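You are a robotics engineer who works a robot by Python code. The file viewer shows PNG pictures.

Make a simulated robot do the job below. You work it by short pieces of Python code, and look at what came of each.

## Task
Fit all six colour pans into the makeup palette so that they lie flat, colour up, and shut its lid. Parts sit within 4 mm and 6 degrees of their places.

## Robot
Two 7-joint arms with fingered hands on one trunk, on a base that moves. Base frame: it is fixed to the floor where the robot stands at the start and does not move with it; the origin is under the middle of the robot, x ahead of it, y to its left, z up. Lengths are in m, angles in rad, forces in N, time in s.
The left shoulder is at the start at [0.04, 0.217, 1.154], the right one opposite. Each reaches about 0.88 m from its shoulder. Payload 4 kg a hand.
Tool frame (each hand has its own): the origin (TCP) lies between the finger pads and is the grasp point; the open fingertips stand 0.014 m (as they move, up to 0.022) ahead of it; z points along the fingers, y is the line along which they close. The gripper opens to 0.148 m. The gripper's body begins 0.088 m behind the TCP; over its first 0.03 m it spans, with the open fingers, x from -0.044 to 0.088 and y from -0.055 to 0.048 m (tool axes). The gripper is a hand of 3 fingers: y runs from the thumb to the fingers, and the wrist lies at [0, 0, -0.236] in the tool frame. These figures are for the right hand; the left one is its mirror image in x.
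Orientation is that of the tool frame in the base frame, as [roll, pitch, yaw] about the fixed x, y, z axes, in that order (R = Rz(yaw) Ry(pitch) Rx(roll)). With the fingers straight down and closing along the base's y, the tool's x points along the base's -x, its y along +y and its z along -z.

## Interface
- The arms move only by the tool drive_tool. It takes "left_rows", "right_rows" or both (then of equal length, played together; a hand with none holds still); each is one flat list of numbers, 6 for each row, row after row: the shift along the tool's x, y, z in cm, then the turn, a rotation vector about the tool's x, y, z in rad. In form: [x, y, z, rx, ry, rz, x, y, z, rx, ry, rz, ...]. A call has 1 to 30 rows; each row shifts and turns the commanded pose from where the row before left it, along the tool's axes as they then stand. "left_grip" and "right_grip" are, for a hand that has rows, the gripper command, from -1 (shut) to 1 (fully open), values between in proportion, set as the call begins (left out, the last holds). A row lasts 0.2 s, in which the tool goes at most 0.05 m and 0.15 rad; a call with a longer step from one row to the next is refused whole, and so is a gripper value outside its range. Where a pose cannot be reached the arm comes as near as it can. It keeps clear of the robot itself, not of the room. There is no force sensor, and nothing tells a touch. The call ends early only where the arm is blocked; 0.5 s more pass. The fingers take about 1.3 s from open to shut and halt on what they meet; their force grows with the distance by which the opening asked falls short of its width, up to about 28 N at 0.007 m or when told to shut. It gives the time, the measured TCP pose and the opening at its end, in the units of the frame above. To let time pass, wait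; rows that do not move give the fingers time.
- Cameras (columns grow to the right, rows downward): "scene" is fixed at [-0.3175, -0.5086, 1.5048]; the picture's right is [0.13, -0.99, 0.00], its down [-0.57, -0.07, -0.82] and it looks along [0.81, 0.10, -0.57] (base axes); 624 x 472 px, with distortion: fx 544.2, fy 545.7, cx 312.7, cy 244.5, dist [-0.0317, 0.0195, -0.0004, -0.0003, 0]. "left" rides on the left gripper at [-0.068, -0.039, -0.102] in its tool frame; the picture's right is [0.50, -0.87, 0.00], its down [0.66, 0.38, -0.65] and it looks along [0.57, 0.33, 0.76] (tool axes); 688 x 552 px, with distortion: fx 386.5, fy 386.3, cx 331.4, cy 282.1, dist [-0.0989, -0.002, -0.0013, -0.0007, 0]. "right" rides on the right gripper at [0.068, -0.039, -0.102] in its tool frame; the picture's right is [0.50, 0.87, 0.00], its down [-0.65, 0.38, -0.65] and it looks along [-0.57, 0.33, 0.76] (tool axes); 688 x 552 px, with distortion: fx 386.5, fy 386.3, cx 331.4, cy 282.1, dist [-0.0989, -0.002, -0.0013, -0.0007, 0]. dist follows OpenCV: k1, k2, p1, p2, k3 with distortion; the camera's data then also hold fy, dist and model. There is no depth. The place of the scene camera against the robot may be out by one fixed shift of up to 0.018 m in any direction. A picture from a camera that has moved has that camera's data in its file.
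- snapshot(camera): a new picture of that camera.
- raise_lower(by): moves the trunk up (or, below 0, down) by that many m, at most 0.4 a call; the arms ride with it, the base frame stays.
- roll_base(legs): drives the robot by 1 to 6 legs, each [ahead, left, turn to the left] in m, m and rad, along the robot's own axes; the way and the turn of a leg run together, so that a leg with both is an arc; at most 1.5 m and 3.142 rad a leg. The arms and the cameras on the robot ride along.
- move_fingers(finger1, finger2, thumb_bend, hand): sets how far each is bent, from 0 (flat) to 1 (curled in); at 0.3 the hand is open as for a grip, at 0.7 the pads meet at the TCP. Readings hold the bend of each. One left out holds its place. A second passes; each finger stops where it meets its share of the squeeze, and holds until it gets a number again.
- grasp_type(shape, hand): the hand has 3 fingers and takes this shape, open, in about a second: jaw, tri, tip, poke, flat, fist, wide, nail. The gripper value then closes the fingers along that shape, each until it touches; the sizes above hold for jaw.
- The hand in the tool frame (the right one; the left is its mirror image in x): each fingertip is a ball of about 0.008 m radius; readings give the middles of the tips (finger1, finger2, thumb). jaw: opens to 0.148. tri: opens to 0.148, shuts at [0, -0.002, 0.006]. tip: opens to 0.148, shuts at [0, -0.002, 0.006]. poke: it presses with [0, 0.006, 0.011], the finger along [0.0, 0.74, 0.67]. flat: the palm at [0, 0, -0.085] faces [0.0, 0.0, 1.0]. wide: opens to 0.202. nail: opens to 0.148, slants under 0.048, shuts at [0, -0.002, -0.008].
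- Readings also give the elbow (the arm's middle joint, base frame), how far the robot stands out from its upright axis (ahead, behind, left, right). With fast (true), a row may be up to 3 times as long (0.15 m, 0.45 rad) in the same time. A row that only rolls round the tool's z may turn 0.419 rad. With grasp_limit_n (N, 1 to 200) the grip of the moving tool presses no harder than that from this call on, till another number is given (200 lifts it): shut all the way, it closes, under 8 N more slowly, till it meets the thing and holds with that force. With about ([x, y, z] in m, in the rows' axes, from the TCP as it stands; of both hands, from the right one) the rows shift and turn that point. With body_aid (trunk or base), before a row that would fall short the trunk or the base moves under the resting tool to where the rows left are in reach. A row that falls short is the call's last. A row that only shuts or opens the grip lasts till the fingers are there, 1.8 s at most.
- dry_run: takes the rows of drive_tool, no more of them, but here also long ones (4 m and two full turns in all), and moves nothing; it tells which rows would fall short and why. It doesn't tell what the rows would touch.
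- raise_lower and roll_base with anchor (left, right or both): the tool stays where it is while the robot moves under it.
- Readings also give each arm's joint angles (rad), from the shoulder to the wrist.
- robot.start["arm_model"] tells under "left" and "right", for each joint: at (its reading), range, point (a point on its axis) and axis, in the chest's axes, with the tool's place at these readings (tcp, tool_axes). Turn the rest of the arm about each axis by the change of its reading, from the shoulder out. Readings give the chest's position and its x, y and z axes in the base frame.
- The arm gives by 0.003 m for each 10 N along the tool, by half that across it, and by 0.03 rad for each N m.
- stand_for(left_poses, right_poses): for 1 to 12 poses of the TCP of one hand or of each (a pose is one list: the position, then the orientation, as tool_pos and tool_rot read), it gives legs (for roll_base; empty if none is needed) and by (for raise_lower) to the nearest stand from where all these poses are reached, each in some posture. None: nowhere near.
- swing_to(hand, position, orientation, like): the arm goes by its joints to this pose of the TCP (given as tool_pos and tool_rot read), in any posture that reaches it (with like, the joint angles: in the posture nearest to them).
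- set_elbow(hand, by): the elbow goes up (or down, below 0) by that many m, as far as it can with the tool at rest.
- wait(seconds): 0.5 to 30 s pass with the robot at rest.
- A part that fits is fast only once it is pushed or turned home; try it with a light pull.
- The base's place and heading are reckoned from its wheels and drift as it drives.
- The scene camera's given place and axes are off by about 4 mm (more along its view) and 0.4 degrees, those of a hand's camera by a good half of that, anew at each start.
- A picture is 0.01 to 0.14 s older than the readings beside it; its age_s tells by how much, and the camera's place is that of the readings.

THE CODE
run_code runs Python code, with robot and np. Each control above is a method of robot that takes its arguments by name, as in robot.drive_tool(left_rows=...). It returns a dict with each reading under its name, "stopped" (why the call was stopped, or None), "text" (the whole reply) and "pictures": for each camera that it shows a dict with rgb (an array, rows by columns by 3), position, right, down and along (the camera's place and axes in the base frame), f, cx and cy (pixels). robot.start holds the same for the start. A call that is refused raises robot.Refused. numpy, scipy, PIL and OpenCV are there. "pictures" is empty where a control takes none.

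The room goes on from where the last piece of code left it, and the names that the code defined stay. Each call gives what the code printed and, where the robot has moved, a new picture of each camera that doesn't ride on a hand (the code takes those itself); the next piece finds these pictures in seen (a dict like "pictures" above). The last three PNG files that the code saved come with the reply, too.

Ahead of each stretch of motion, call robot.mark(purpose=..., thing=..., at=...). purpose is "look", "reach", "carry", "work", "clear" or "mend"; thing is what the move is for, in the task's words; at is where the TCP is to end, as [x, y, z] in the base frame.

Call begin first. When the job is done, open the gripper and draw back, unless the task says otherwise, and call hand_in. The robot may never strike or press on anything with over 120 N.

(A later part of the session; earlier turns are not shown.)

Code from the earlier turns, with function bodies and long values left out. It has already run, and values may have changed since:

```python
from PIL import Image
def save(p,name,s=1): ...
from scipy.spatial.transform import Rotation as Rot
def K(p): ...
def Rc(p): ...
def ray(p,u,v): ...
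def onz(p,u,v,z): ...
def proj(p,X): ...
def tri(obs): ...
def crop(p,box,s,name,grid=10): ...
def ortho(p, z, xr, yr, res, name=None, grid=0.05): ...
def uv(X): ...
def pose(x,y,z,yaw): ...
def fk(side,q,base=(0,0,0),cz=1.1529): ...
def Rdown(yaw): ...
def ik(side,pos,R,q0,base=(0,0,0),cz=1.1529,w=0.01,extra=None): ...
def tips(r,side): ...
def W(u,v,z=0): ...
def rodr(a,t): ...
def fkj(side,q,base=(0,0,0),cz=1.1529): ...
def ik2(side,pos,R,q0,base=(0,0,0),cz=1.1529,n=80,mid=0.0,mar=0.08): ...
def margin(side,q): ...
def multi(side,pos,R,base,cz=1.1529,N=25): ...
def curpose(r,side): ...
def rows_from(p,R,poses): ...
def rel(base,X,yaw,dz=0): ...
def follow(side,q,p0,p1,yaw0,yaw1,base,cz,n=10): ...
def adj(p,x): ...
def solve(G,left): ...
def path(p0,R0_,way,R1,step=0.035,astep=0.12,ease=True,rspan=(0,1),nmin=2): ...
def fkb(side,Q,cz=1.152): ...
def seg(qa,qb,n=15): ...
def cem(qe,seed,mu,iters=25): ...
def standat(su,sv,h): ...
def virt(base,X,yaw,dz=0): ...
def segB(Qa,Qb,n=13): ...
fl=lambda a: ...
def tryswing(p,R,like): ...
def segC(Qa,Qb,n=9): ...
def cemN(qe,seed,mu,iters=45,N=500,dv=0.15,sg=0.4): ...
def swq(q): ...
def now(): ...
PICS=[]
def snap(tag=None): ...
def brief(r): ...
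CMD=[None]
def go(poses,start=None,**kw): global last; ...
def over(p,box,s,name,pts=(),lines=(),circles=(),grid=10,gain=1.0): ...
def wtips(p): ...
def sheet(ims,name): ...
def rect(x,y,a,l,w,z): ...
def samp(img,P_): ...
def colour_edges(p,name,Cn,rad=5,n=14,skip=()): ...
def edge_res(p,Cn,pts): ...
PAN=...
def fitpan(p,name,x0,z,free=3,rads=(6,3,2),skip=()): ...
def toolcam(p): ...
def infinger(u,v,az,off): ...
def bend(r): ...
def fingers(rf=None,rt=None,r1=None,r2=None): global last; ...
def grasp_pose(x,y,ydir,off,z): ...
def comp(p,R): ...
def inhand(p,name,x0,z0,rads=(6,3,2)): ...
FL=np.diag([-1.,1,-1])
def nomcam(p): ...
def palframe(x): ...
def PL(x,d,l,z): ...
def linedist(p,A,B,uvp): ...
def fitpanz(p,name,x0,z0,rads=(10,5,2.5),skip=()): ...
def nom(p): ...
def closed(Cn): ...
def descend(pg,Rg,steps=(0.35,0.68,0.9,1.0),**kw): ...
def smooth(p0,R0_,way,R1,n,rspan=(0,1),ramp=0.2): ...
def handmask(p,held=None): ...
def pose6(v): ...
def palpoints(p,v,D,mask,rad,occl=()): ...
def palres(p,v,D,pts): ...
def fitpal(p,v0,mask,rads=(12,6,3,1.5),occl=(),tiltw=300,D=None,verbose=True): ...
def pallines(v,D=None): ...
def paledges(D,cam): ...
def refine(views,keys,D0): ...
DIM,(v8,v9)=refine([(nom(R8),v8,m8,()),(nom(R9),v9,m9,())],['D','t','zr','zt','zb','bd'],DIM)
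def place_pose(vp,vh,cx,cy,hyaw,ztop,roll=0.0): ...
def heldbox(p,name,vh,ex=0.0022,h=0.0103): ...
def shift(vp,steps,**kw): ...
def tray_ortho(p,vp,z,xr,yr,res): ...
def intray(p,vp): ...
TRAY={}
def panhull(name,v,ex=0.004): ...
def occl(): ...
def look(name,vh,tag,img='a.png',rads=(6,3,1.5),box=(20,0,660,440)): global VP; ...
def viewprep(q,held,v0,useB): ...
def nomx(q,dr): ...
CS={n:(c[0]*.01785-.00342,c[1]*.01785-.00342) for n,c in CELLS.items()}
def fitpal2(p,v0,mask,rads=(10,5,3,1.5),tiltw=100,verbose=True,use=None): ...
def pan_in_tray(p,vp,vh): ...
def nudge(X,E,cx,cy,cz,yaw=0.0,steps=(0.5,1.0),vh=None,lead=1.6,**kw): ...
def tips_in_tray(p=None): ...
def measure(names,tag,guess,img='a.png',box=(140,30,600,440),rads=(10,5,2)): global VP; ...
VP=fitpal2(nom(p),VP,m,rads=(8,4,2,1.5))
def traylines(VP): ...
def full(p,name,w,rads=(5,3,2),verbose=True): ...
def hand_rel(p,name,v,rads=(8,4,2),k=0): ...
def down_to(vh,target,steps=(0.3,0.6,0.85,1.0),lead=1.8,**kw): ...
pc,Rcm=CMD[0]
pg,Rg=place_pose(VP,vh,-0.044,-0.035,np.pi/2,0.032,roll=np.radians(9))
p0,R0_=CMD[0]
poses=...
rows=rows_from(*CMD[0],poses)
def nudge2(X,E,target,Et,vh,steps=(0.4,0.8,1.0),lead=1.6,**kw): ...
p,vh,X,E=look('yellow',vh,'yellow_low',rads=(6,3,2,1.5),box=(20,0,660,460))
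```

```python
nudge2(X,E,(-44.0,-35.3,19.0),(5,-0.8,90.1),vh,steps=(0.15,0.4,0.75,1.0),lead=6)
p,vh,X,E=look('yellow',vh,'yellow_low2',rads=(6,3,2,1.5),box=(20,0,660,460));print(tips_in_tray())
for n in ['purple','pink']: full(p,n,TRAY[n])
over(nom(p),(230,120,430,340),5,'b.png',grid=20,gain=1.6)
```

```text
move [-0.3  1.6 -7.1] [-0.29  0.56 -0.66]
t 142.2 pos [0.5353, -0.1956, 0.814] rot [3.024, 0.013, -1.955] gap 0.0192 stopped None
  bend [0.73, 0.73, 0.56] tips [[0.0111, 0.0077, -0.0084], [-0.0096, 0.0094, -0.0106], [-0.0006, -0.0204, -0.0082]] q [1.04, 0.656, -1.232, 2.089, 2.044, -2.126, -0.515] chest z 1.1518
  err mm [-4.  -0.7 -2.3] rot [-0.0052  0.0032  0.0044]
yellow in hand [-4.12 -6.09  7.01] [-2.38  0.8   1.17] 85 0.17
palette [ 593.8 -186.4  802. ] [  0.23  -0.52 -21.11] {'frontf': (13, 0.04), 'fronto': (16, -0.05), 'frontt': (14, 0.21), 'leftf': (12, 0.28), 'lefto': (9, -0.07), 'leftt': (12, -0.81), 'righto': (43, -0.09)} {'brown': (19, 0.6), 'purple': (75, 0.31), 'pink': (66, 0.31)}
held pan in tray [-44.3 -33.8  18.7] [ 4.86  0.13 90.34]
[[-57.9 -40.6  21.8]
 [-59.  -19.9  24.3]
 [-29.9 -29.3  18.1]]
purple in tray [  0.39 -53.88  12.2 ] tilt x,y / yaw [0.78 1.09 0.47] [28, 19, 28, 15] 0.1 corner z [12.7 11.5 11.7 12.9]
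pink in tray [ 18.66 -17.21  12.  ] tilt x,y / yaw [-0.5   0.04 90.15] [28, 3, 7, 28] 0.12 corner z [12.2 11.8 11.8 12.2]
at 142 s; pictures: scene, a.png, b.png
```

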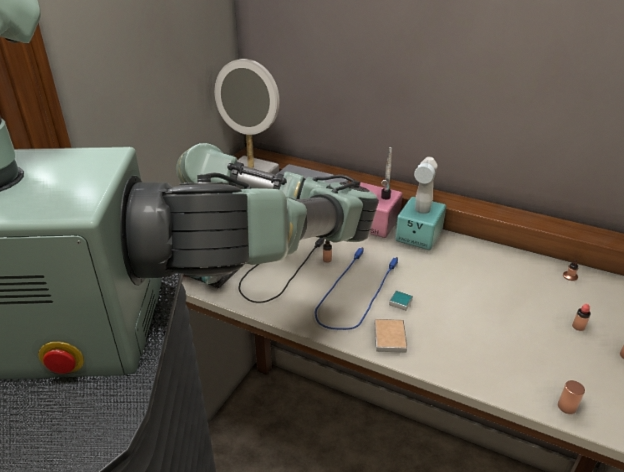

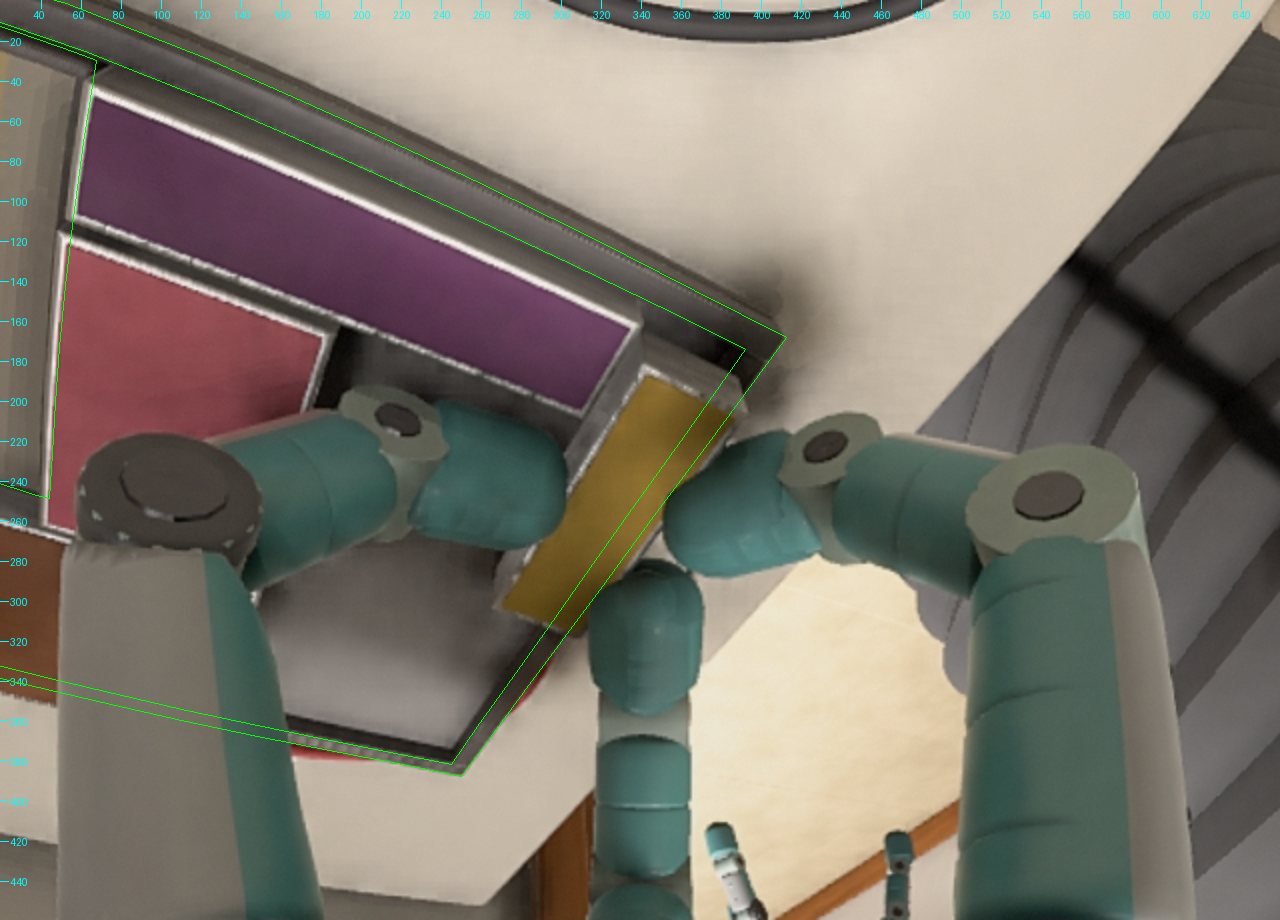

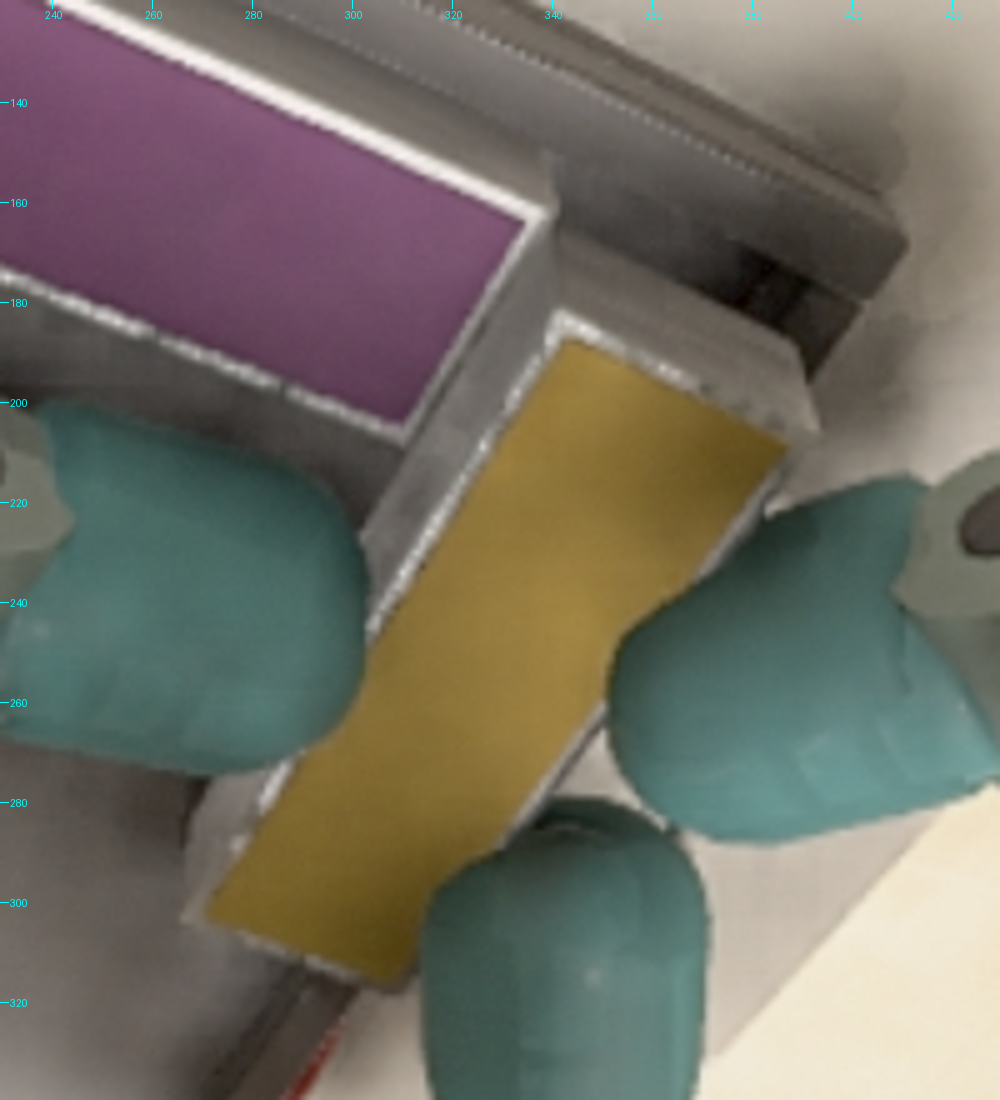

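```python
nudge2(X,E,(-44.1,-35.5,14.8),np.degrees(E),vh,steps=(0.12,0.35,0.7,1.0),lead=8)
p,vh,X,E=look('yellow',vh,'yellow_in',rads=(6,3,2,1.5),img=None);print(tips_in_tray())
for n in ['purple','pink']: full(p,n,TRAY[n])
over(nom(p),(230,120,430,340),5,'b.png',grid=20,gain=1.6)
```

```text
move [-0.4 -1.6 -3.9] [0. 0. 0.]
t 143.2 pos [0.536, -0.1974, 0.8117] rot [3.029, 0.013, -1.955] gap 0.0194 stopped None
  bend [0.73, 0.73, 0.56] tips [[0.0114, 0.008, -0.0101], [-0.011, 0.0081, -0.0107], [-0.0006, -0.0204, -0.0082]] q [1.033, 0.661, -1.229, 2.089, 2.035, -2.124, -0.522] chest z 1.1519
  err mm [-2.9 -0.9 -0.7] rot [-0.0071 -0.0015  0.0043]
yellow in hand [-3.78 -6.33  7.26] [-0.69  1.45  1.32] 85 0.16
palette [ 594.3 -186.4  802.2] [  0.23  -0.71 -21.12] {'frontf': (18, 0.04), 'fronto': (17, -0.07), 'frontt': (13, 0.23), 'leftf': (12, 0.29), 'lefto': (10, 0.02), 'leftt': (11, -0.84), 'righto': (44, -0.06)} {'brown': (18, 0.64), 'purple': (73, 0.31), 'pink': (63, 0.31)}
held pan in tray [-43.2 -35.2  16.6] [ 6.46  0.76 90.58]
[[-57.2 -42.6  21.1]
 [-56.9 -20.2  21.9]
 [-29.1 -31.   15.8]]
purple in tray [  0.32 -53.88  12.15] tilt x,y / yaw [0.6  0.73 0.36] [28, 19, 28, 15] 0.08 corner z [12.5 11.6 11.8 12.7]
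pink in tray [ 18.69 -17.16  11.95] tilt x,y / yaw [-0.44  0.17 90.13] [28, 3, 5, 28] 0.1 corner z [12.1 11.7 11.8 12.2]
at 143 s; pictures: scene, b.png
```

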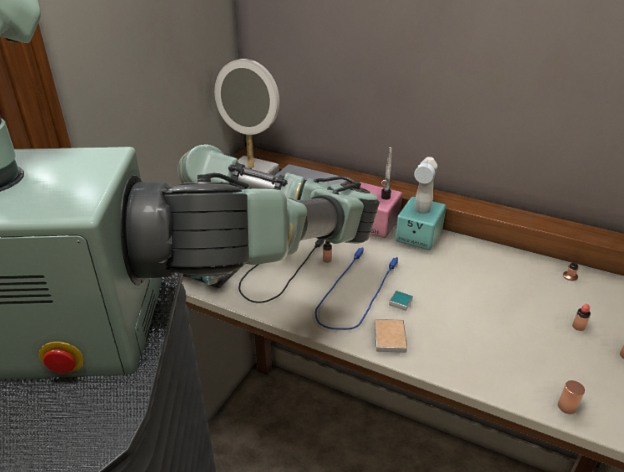

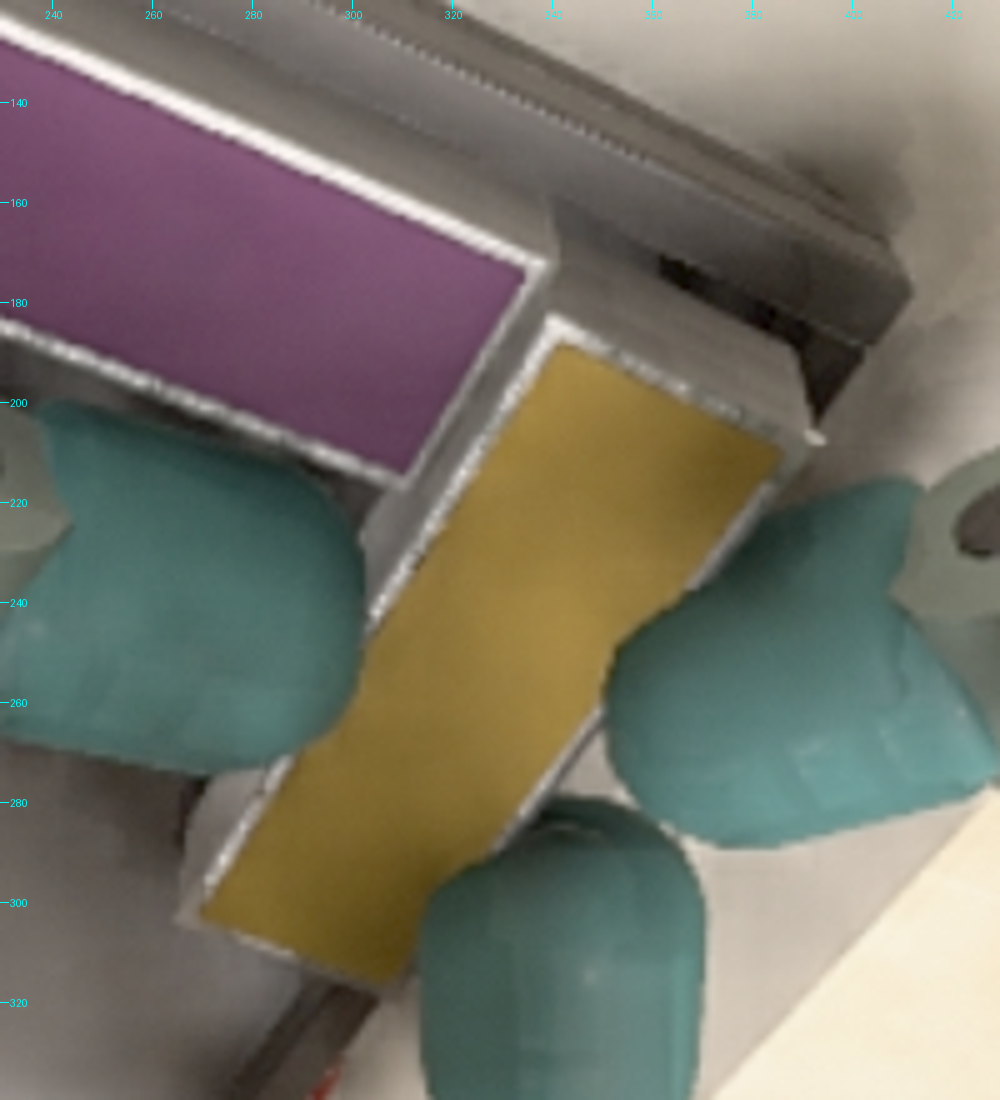

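```python
print(DIM)
ims=[over(nom(p),(325,150,425,230),9,None,grid=10,gain=2.2),over(nom(p),(325,150,425,230),9,None,lines=pallines(VP)+[(l,'red') for l in heldbox(p,'yellow',vh,h=0.0117)],grid=10,gain=2.2)]
W_=ims[0].width;im=Image.new('RGB',(W_,ims[0].height*2));im.paste(ims[0],(0,0));im.paste(ims[1],(0,ims[0].height));im.save('a.png')
ims=[over(nom(p),(250,270,340,350),9,None,grid=10,gain=2.2),over(nom(p),(250,270,340,350),9,None,lines=pallines(VP)+[(l,'red') for l in heldbox(p,'yellow',vh,h=0.0117)],grid=10,gain=2.2)]
W_=ims[0].width;im=Image.new('RGB',(W_,ims[0].height*2));im.paste(ims[0],(0,0));im.paste(ims[1],(0,ims[0].height));im.save('b.png')
```

```text
{'W': 0.126, 'D': np.float64(0.10810161279884768), 't': np.float64(0.004512738720027017), 'zr': np.float64(0.004682844753955477), 'zt': np.float64(-0.0029392790315669764), 'zb': np.float64(0.0062390347971303575), 'bw': 0.0711, 'bd': np.float64(0.017460760733012642)}
at 143 s; pictures: a.png, b.png
```

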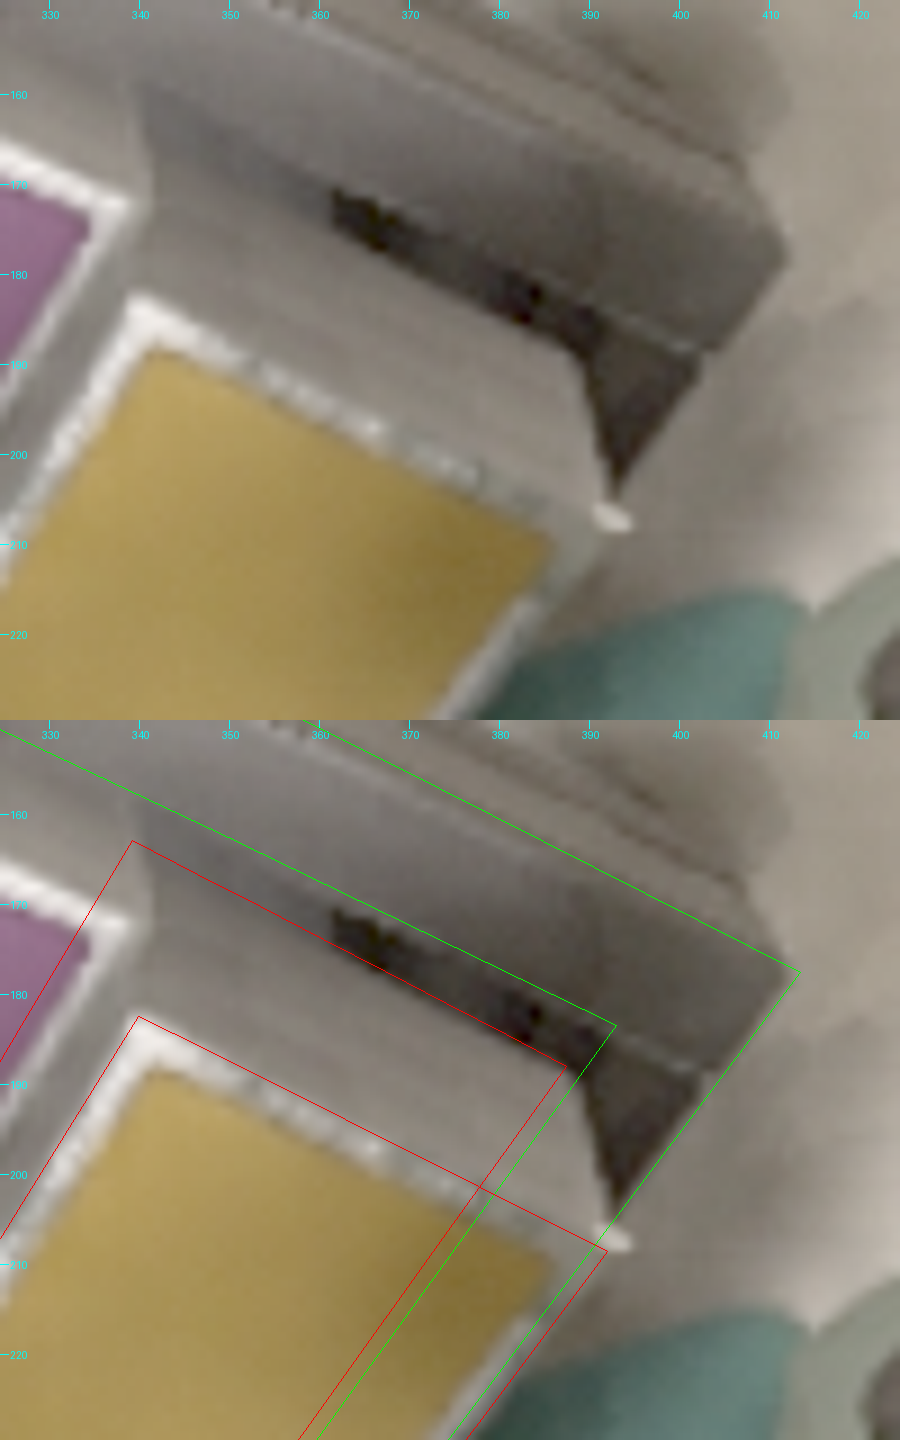

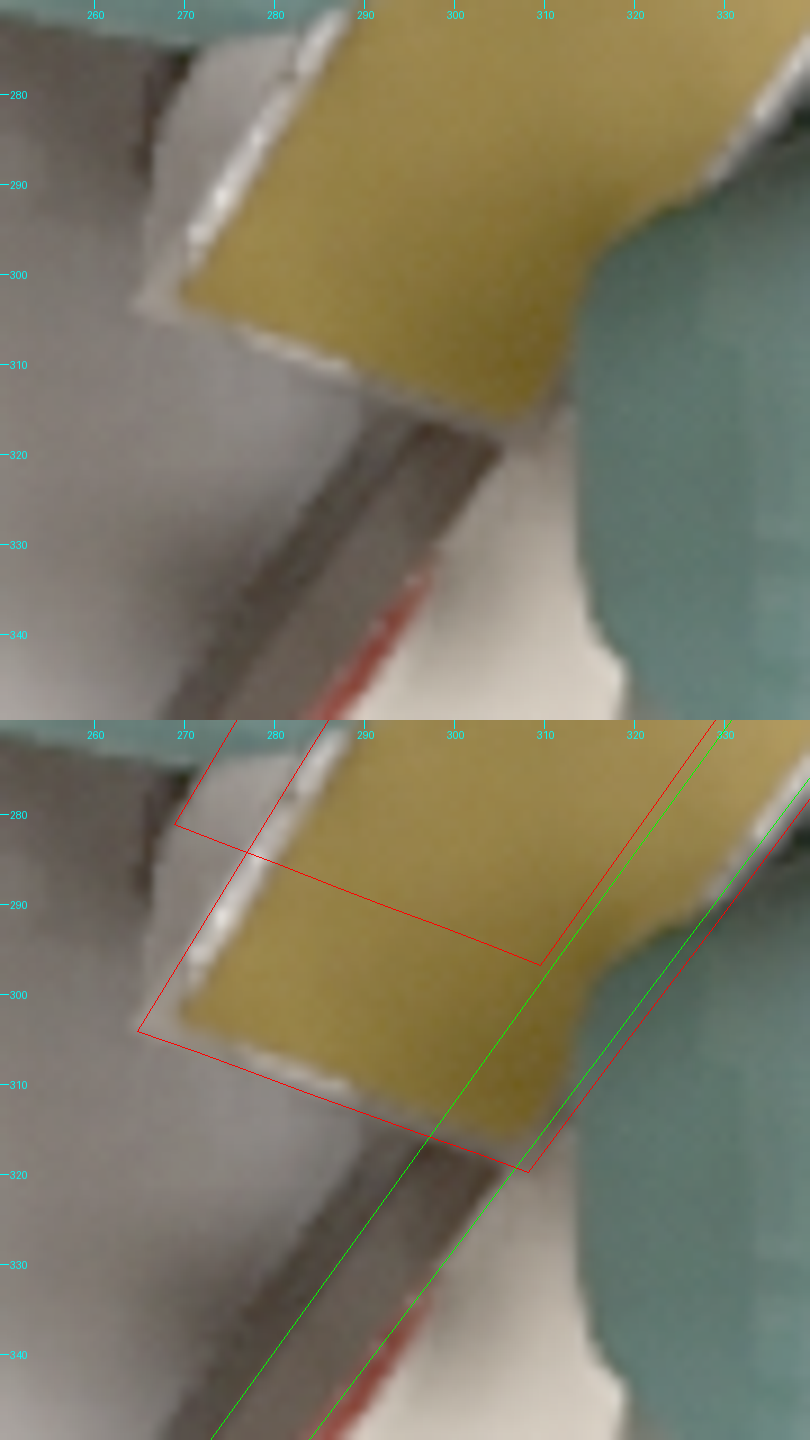

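```python
shift(VP,[(0,-0.2,-1.0),(0,-0.4,-2.0)])
p,vh,X,E=look('yellow',vh,'yellow_in2',rads=(6,3,2,1.5),img=None);print(tips_in_tray())
for n in ['purple','pink']: full(p,n,TRAY[n])
over(nom(p),(230,120,430,340),5,'b.png',grid=20,gain=1.8)
```

```text
t 143.8 pos [0.5343, -0.198, 0.809] rot [3.024, 0.012, -1.955] gap 0.0195 stopped None
  bend [0.73, 0.73, 0.56] tips [[0.0114, 0.008, -0.0101], [-0.011, 0.0081, -0.0107], [-0.0006, -0.0204, -0.0082]] q [1.026, 0.66, -1.229, 2.086, 2.028, -2.122, -0.527] chest z 1.1519
  err mm [-4.4 -1.2 -1.4] rot [-0.0061  0.0036  0.0044]
yellow in hand [-4.12 -6.24  7.48] [-2.74  1.58  1.22] 85 0.18
palette [ 592.7 -186.7  801.8] [  0.21  -0.45 -21.09] {'frontf': (18, 0.05), 'fronto': (19, -0.07), 'frontt': (14, 0.13), 'leftf': (12, 0.25), 'lefto': (10, -0.11), 'leftt': (11, -0.93), 'righto': (45, -0.06)} {'brown': (17, 0.67), 'purple': (73, 0.31), 'pink': (62, 0.28)}
held pan in tray [-43.3 -35.8  14.3] [ 4.43  0.94 90.48]
[[-57.3 -42.9  18.6]
 [-56.9 -20.5  19.4]
 [-29.1 -31.3  13.3]]
purple in tray [  0.36 -53.89  12.2 ] tilt x,y / yaw [0.65 1.04 0.48] [28, 19, 28, 15] 0.07 corner z [12.7 11.5 11.7 12.9]
pink in tray [ 18.67 -17.16  11.95] tilt x,y / yaw [-0.38  0.07 90.16] [28, 2, 4, 28] 0.11 corner z [12.1 11.8 11.8 12.1]
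at 144 s; pictures: scene, b.png
```

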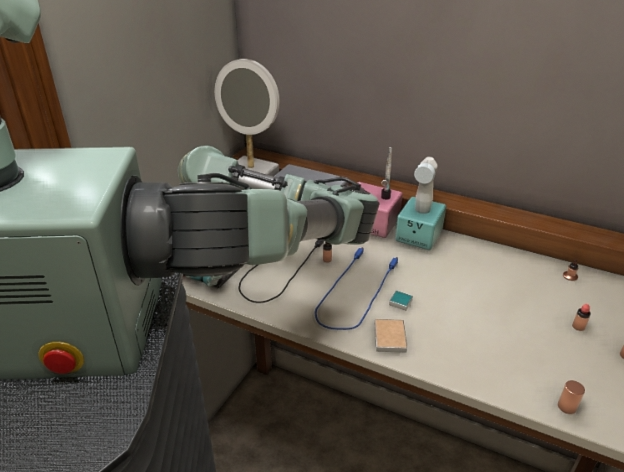

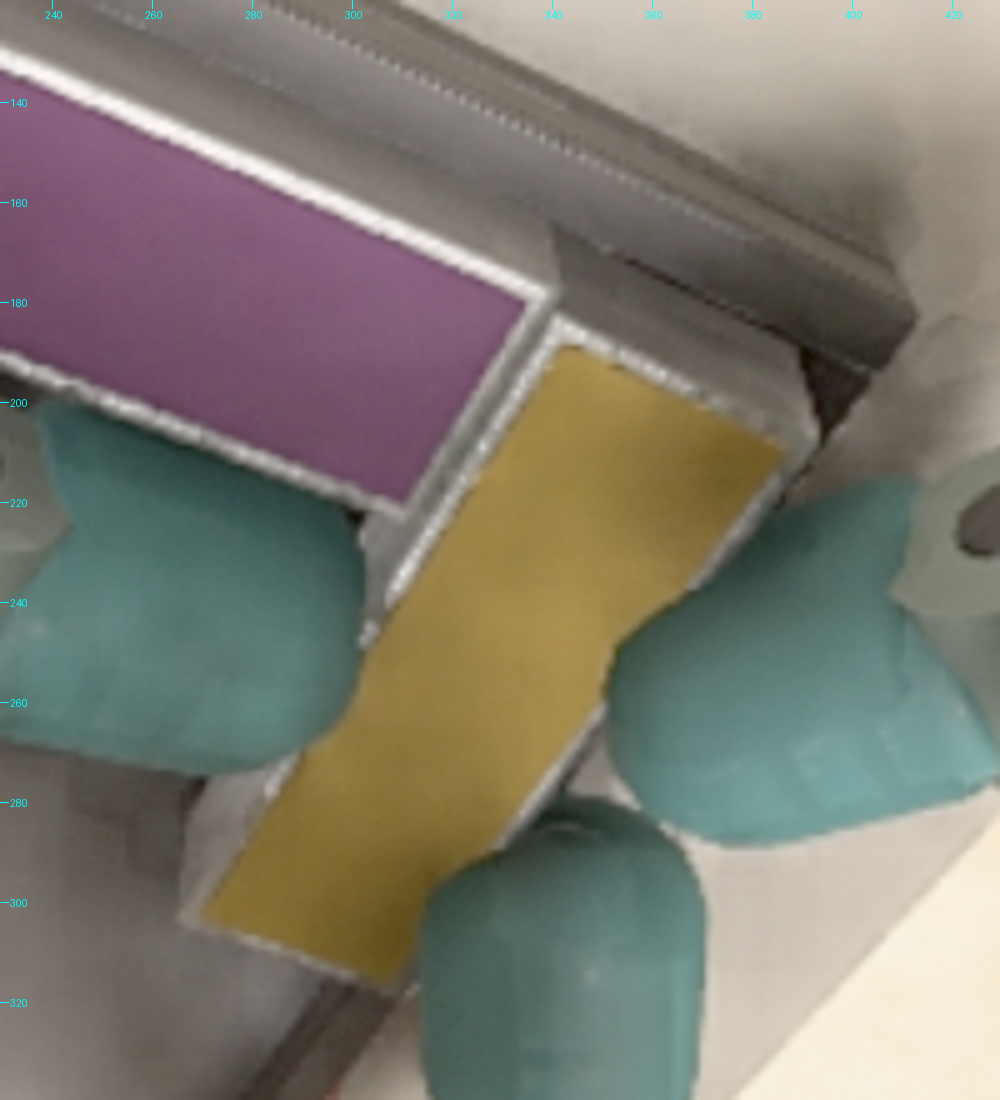

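```python
robot.mark(purpose='clear',thing='yellow colour pan',at=[float(c) for c in now()[0]])
shift(VP,[(0,0,0),(0,0,0),(0,0,0.5),(0,0,1.0)],right_grip=-0.485)
p=measure(['yellow'],'yellow_rel',{'yellow':[-0.044,-0.036,np.pi/2]},box=(20,20,460,420));print(tips_in_tray())
for n in ['purple','pink','yellow']: full(p,n,TRAY[n])
```

```text
t 147.0 pos [0.5328, -0.1974, 0.8093] rot [3.032, 0.016, -1.954] gap 0.0389 stopped None
  bend [0.64, 0.64, 0.52] tips [[0.0234, 0.014, -0.0078], [-0.0227, 0.0136, -0.0084], [-0.0004, -0.0285, -0.0072]] q [1.026, 0.66, -1.232, 2.094, 2.023, -2.122, -0.517] chest z 1.1516
  err mm [-5.9 -0.6 -2.1] rot [-0.0054 -0.0054  0.0053]
palette [ 597.  -189.   802.4] [  0.05  -0.58 -19.83] {'frontf': (24, -0.19), 'fronto': (9, 0.07), 'frontt': (15, 0.18), 'leftf': (13, 0.38), 'lefto': (8, 0.03), 'leftt': (12, -0.85), 'righto': (45, -0.25)} {'brown': (10, 0.61), 'purple': (69, 0.29), 'pink': (63, 0.36)}
yellow xy [-44.4 -35. ] yaw 90.42 top 12.7 [28, 13, 28, 17] 0.25
   flat fit [-44.72 -34.51] 90.44 0.49
[[-71.3 -52.7  16.6]
 [-69.1  -6.7  17.8]
 [-28.3 -30.4  11.3]]
purple in tray [ -0.5  -53.5   11.48] tilt x,y / yaw [1.06 1.08 0.49] [28, 19, 28, 16] 0.14 corner z [12.  10.7 11.  12.2]
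pink in tray [ 18.91 -16.72  11.27] tilt x,y / yaw [ 0.03  0.16 90.35] [28, 3, 4, 28] 0.07 corner z [11.2 11.2 11.3 11.3]
yellow in tray [-44.18 -35.33  13.09] tilt x,y / yaw [-0.62  0.94 90.65] [28, 13, 28, 17] 0.05 corner z [13.2 12.7 12.9 13.5]
at 147 s; pictures: scene, a.png
```

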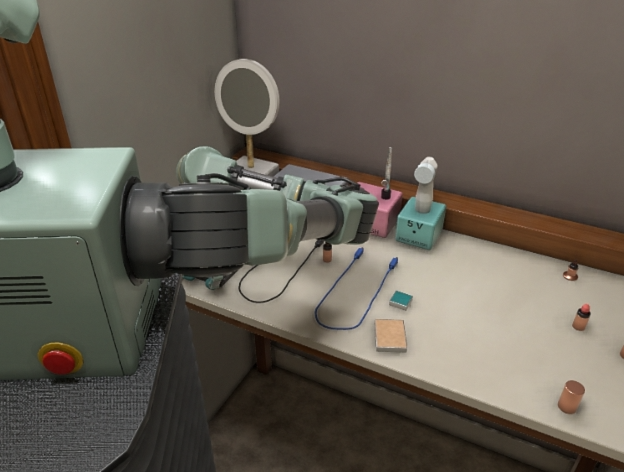

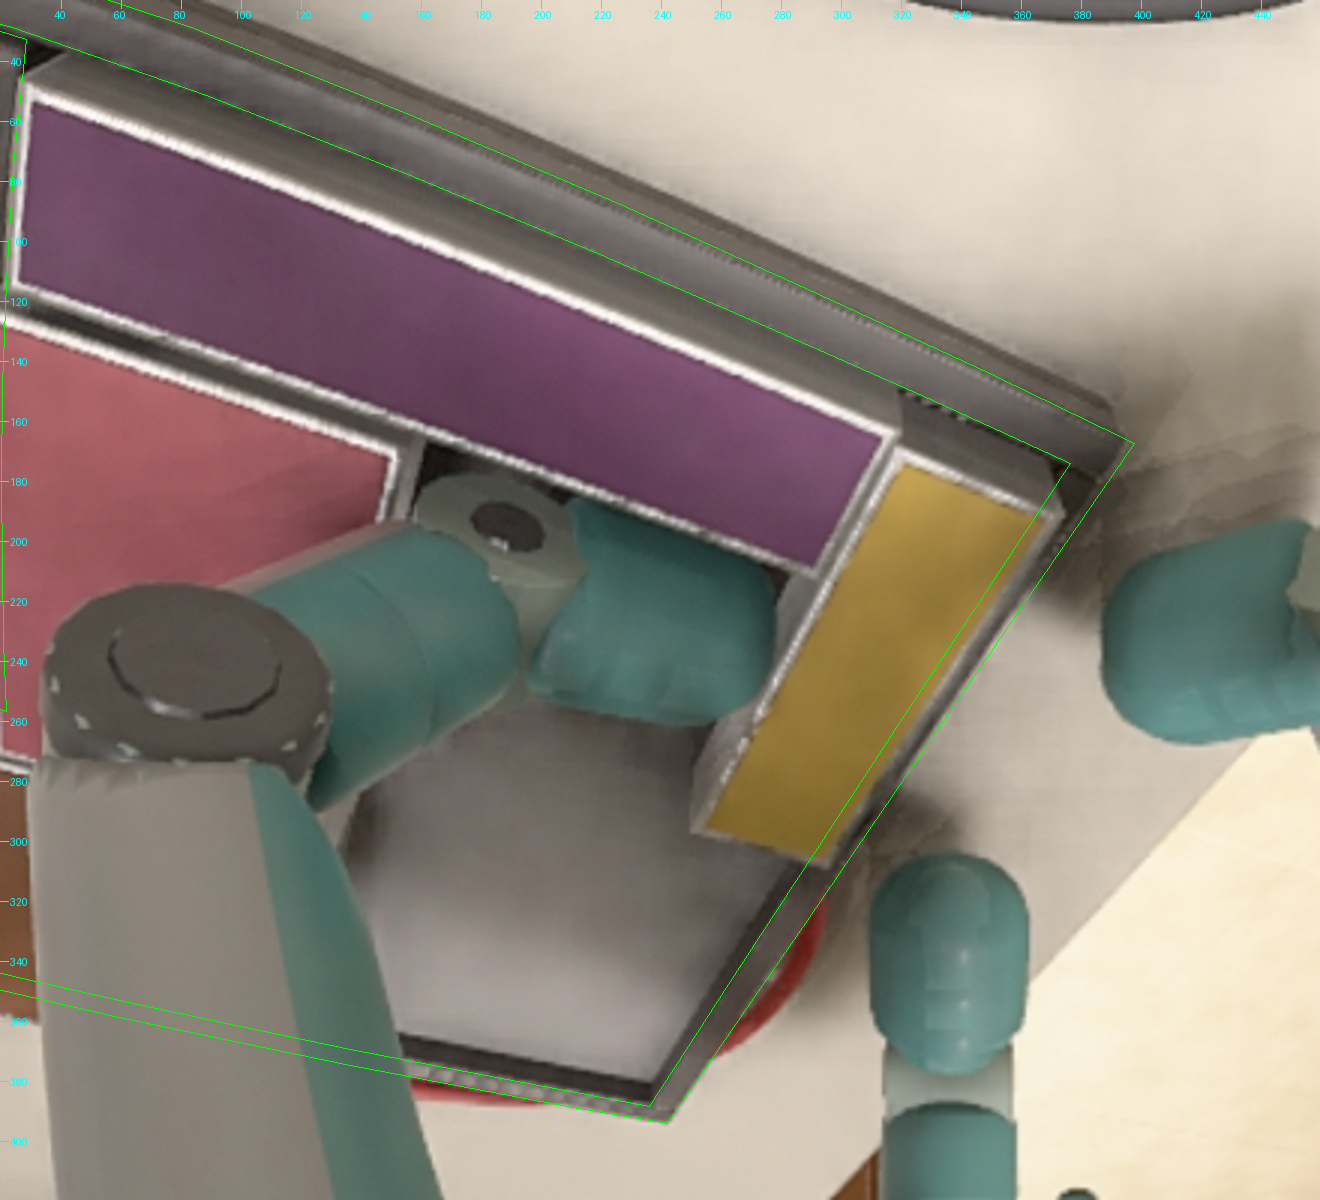

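```python
ph=[q for q in PICS if q['tag']=='yellow_hover'][-1]
vt=fitpanz(nom(ph),'teal',PAN['teal'][:3],0.809,rads=(10,5,2))
vp_=fitpanz(nom(ph),'peach',PAN['peach'][:3],0.809,rads=(10,5,2))
for px in [(180,456),(220,446),(260,434),(300,423),(370,406),(400,402),(430,410),(451,432)]:
    X_=onz(nom(ph),px,0.800);X_=np.ravel(X_)
    d=rodr([0,0,1],-vt[2])@(X_-np.r_[vt[:2],0.8]);d2=rodr([0,0,1],-vp_[2])@(X_-np.r_[vp_[:2],0.8])
    print(px,X_.round(3),'rel teal',(d[:2]*1000).round(0),'rel peach',(d2[:2]*1000).round(0))
```

```text
teal xy [ 512.9 -593.1] yaw -20.86 top 810.2 [13, 13, 13, 12] 0.03
peach xy [ 418.4 -571.6] yaw 4.76 top 807.8 [13, 11, 24, 27] 0.08
Traceback (most recent call last):
  File "code111", line 5, in <module>
    X_=onz(nom(ph),px,0.800);X_=np.ravel(X_)
TypeError: onz() missing 1 required positional argument: 'z'
at 147 s; pictures: none, as the robot has not moved
```

```python
for px in [(180,456),(220,446),(260,434),(300,423),(370,406),(400,402),(430,410),(451,432)]:
    X_=np.ravel(onz(nom(ph),px[0],px[1],0.800))
    d=rodr([0,0,1],-vt[2])@(X_-np.r_[vt[:2],0.8]);d2=rodr([0,0,1],-vp_[2])@(X_-np.r_[vp_[:2],0.8])
    print(px,X_.round(3),'rel teal',(d[:2]*1000).round(0),'rel peach',(d2[:2]*1000).round(0))
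```

```text
(180, 456) [ 0.612 -0.569  0.8  ] rel teal [84. 58.] rel peach [193. -14.]
(220, 446) [ 0.571 -0.557  0.8  ] rel teal [41. 54.] rel peach [153.   2.]
(260, 434) [ 0.532 -0.548  0.8  ] rel teal [ 2. 49.] rel peach [115.  14.]
(300, 423) [ 0.499 -0.539  0.8  ] rel teal [-32.  46.] rel peach [83. 26.]
(370, 406) [ 0.45  -0.522  0.8  ] rel teal [-84.  44.] rel peach [36. 47.]
(400, 402) [ 0.433 -0.511  0.8  ] rel teal [-104.   48.] rel peach [20. 59.]
(430, 410) [ 0.425 -0.489  0.8  ] rel teal [-119.   66.] rel peach [14. 82.]
(451, 432) [ 0.432 -0.452  0.8  ] rel teal [-126.  103.] rel peach [ 24. 118.]
at 147 s; pictures: none, as the robot has not moved
```

```python
robot.mark(purpose='clear',thing='yellow colour pan',at=[float(c) for c in now()[0]+[0,0,0.04]])
shift(VP,[(1,0,3),(2,0.5,10),(3,0,22),(5,-3,34),(7,-7,40)],grasp_limit_n=200)
p=measure(['yellow','purple'],'yellow_done',{'yellow':TRAY['yellow'][:3],'purple':TRAY['purple'][:3]},box=(20,20,460,420));print(tips_in_tray())
for n in TRAY: full(p,n,TRAY[n])
```

```text
t 148.6 pos [0.5385, -0.206, 0.8477] rot [3.024, 0.013, -1.953] gap 0.039 stopped None
  bend [0.64, 0.64, 0.53] tips [[0.0234, 0.014, -0.0078], [-0.0227, 0.0136, -0.0084], [0.0001, -0.0274, -0.0076]] q [1.14, 0.696, -1.244, 2.121, 2.149, -2.129, -0.492] chest z 1.1515
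  err mm [-4.4 -0.2 -3.7] rot [-0.0052  0.0032  0.0064]
palette [ 597.6 -187.6  801.4] [  0.17  -0.33 -19.33] {'frontf': (17, -0.16), 'fronto': (13, -0.05), 'frontt': (17, 0.18), 'leftf': (18, 0.31), 'lefto': (6, -0.03), 'leftt': (18, -0.55), 'righto': (49, -0.01)} {'brown': (4, 1.27), 'pink': (63, 0.2)}
yellow xy [-44.9 -34.8] yaw 90.18 top 12.9 [22, 6, 28, 12] 0.19
   flat fit [-45.31 -34.26] 90.26 0.28
purple xy [ -1.1 -53.8] yaw -0.19 top 12.3 [28, 14, 28, 12] 0.13
   flat fit [ -0.99 -53.59] -0.21 0.23
[[-63.4 -59.6  55.9]
 [-60.9 -13.6  56.9]
 [-21.3 -38.1  50.9]]
brown in tray [25.63 36.69 11.32] tilt x,y / yaw [ 2.49 -3.34  0.18] [2, 2, 2, 17] 0.06 corner z [ 8.8 11.7 13.9 10.9]
pink in tray [ 18.58 -17.23  12.24] tilt x,y / yaw [-0.28  0.13 90.07] [26, 0, 9, 28] 0.05 corner z [12.3 12.1 12.2 12.4]
yellow in tray [-44.39 -35.5   14.29] tilt x,y / yaw [-1.27 -0.23 90.53] [22, 6, 28, 12] 0.04 corner z [14.9 13.8 13.7 14.8]
purple in tray [ -0.95 -53.78  12.16] tilt x,y / yaw [0.93 0.74 0.1 ] [28, 14, 28, 12] 0.06 corner z [12.5 11.6 11.8 12.7]
at 149 s; pictures: scene, a.png
```

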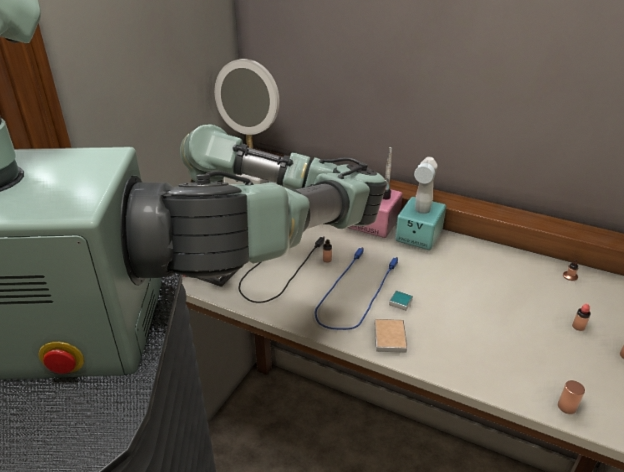

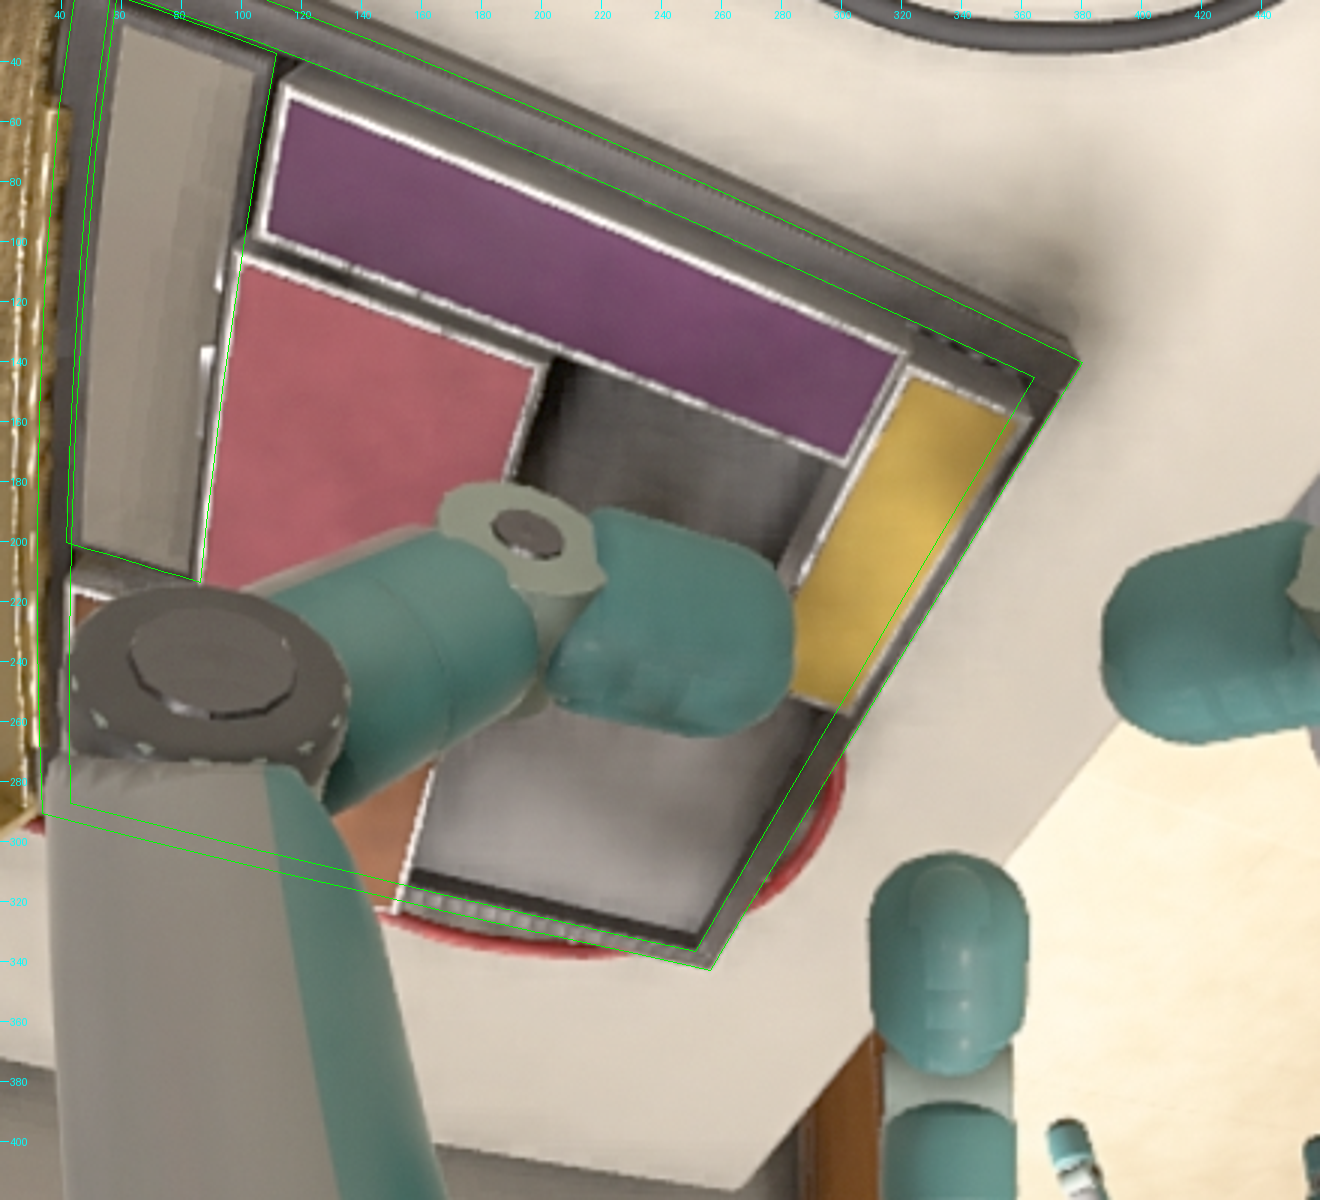

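```python
TRAY['yellow'][:3]=[-0.0452,-0.0345,np.radians(90.2)]
x,y,a=0.5135,-0.5935,np.radians(-20.5)
pg,Rg=grasp_pose(x,y,a+np.pi/2,0.020,0.842)
p0,R0_=CMD[0]
poses=smooth(p0,R0_,[W(0.60,-0.08,0.87),W(0.615,-0.22,0.872),W(0.665,-0.33,0.868),pg+[0,0,0.012],pg],Rg,17,rspan=(0.0,0.9),ramp=0.17)
print(np.array([np.r_[uv(q)] for q,_ in poses]).round(3))
rows=rows_from(*CMD[0],poses);print(np.linalg.norm(np.array(rows).reshape(-1,6)[:,:3],axis=1).max(),np.linalg.norm(np.array(rows).reshape(-1,6)[:,3:],axis=1).max())
dr=robot.dry_run(right_rows=rows)['text'];print(dr)
if 'every row is in reach' in dr:
    robot.mark(purpose='reach',thing='teal colour pan',at=[float(c) for c in pg])
    fingers(rf=0.0145,rt=0.049)
    go(poses)
    p=snap('teal_hover')
    v=fitpanz(nom(p),'teal',[x,y,a],0.809,rads=(14,8,4,2))
    over(nom(p),(100,60,600,460),2,'a.png',lines=[closed(rect(*v[:3],*CS['teal'],v[3]))],grid=20)
```

```text
[[ 0.582 -0.018  0.853]
 [ 0.586 -0.033  0.857]
 [ 0.593 -0.056  0.863]
 [ 0.598 -0.081  0.867]
 [ 0.602 -0.108  0.869]
 [ 0.606 -0.133  0.871]
 [ 0.609 -0.16   0.871]
 [ 0.613 -0.186  0.871]
 [ 0.618 -0.212  0.871]
 [ 0.625 -0.237  0.871]
 [ 0.635 -0.262  0.87 ]
 [ 0.645 -0.286  0.87 ]
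 [ 0.656 -0.311  0.868]
 [ 0.667 -0.334  0.865]
 [ 0.678 -0.356  0.858]
 [ 0.683 -0.367  0.848]
 [ 0.683 -0.367  0.842]]
2.6894503192711894 0.11974493266229728
every row is in reach
right fingertips at the last pose, as now bent (base frame): [[0.501, -0.555, 0.849], [0.544, -0.572, 0.849], [0.509, -0.601, 0.849]]
t 150.1 pos [0.5385, -0.206, 0.848] rot [3.024, 0.012, -1.956] gap 0.031 stopped None
  bend [0.69, 0.69, 0.47] tips [[0.0109, 0.0057, 0.0031], [-0.011, 0.0058, 0.0031], [0.0002, -0.038, -0.0011]] q [1.141, 0.696, -1.246, 2.121, 2.149, -2.129, -0.492] chest z 1.1515
t 154.8 pos [0.5199, -0.5759, 0.8404] rot [-3.136, -0.002, 2.787] gap 0.0446 stopped None
  bend [0.66, 0.66, 0.47] tips [[0.0131, 0.008, 0.0054], [-0.014, 0.0079, 0.0059], [0.0001, -0.05, 0.0068]] q [0.915, 1.642, -1.225, 2.014, 1.915, -1.518, -0.209] chest z 1.1545
  err mm [-0.6 -1.1 -1.6] rot [-0.0045  0.0038  0.0032]
teal xy [ 520. -593.] yaw -21.07 top 808.8 [24, 25, 23, 28] 0.05
at 155 s; pictures: scene, a.png
```

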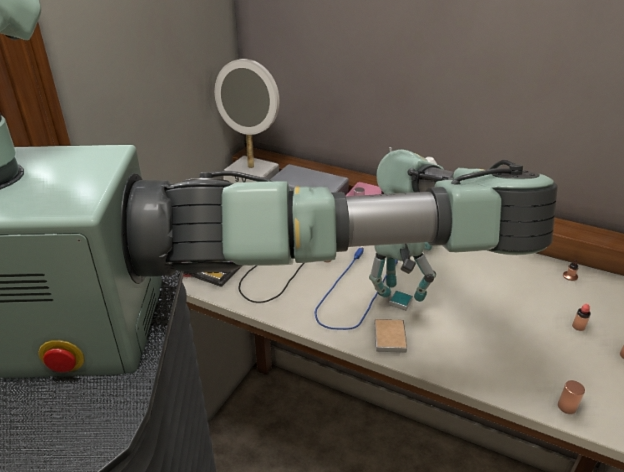

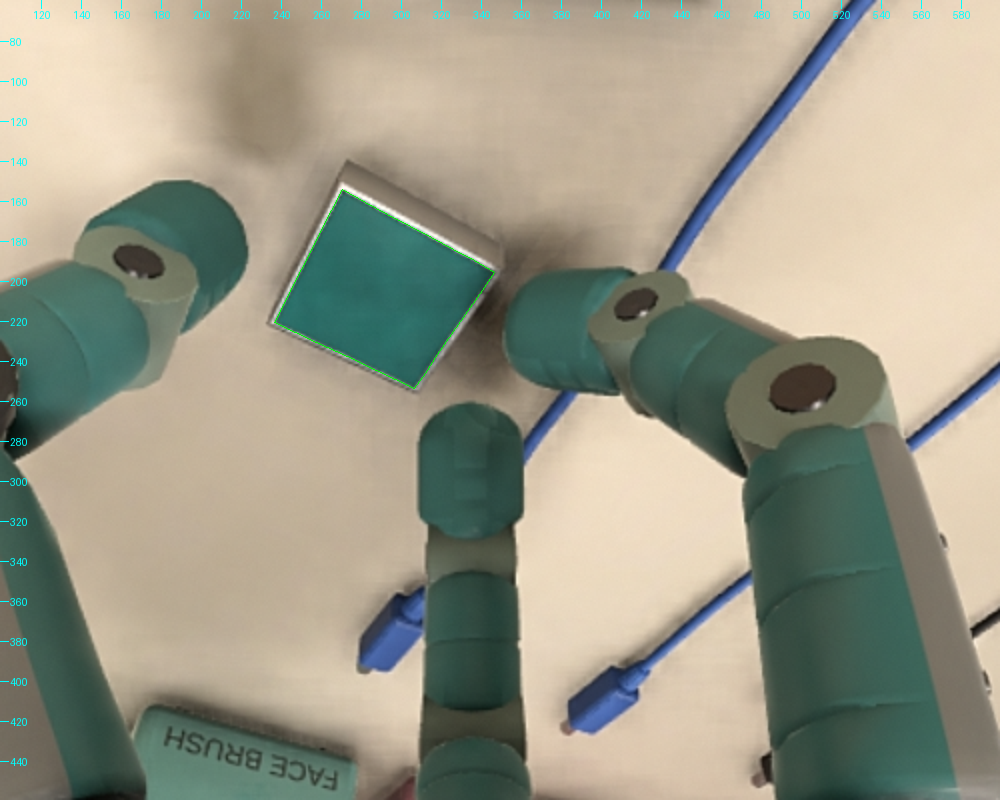

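```python
PAN['teal'][:3]=list(v[:3])
vh=hand_rel(p,'teal',v)
vh[:3]=(p['tool'][1]@FL).T@(np.r_[v[:2],v[3]]-p['tool'][0]);print(vh)
robot.mark(purpose='reach',thing='teal colour pan',at=[float(v[0])+0.007,float(v[1])+0.018,0.8165])
down_to(vh,[0,-0.0192,-0.0073],steps=(0.25,0.55,0.8,0.94,1.0),grasp_limit_n=10)
p=snap('teal_down');vh=inhand(p,'teal',[0,-0.0192,0],-0.0073,rads=(8,4,2))
over(nom(p),(100,60,600,460),2,'a.png',lines=heldbox(p,'teal',vh),grid=20)
```

```text
teal in hand [  6.15 -15.76 -31.83] [ 0.27 -0.33 -0.79] 100 0.05
[ 0.00609422 -0.01578057 -0.03172012  0.00476061 -0.00584252 -0.01370643]
move [  7.2   1.  -24.4] -0.79
t 156.2 pos [0.5256, -0.5758, 0.8164] rot [-3.133, -0.004, 2.781] gap 0.0446 stopped None
  bend [0.66, 0.66, 0.47] tips [[0.0131, 0.008, 0.0054], [-0.014, 0.0079, 0.0059], [0.0001, -0.05, 0.0068]] q [0.885, 1.599, -1.25, 1.965, 1.861, -1.463, -0.223] chest z 1.1545
  err mm [-2.1 -2.  -1.2] rot [-0.0066  0.0068  0.0109]
teal in hand [ -1.29 -18.69  -8.13] [ 0.01 -0.47 -0.4 ] 111 0.05
at 156 s; pictures: scene, a.png
```

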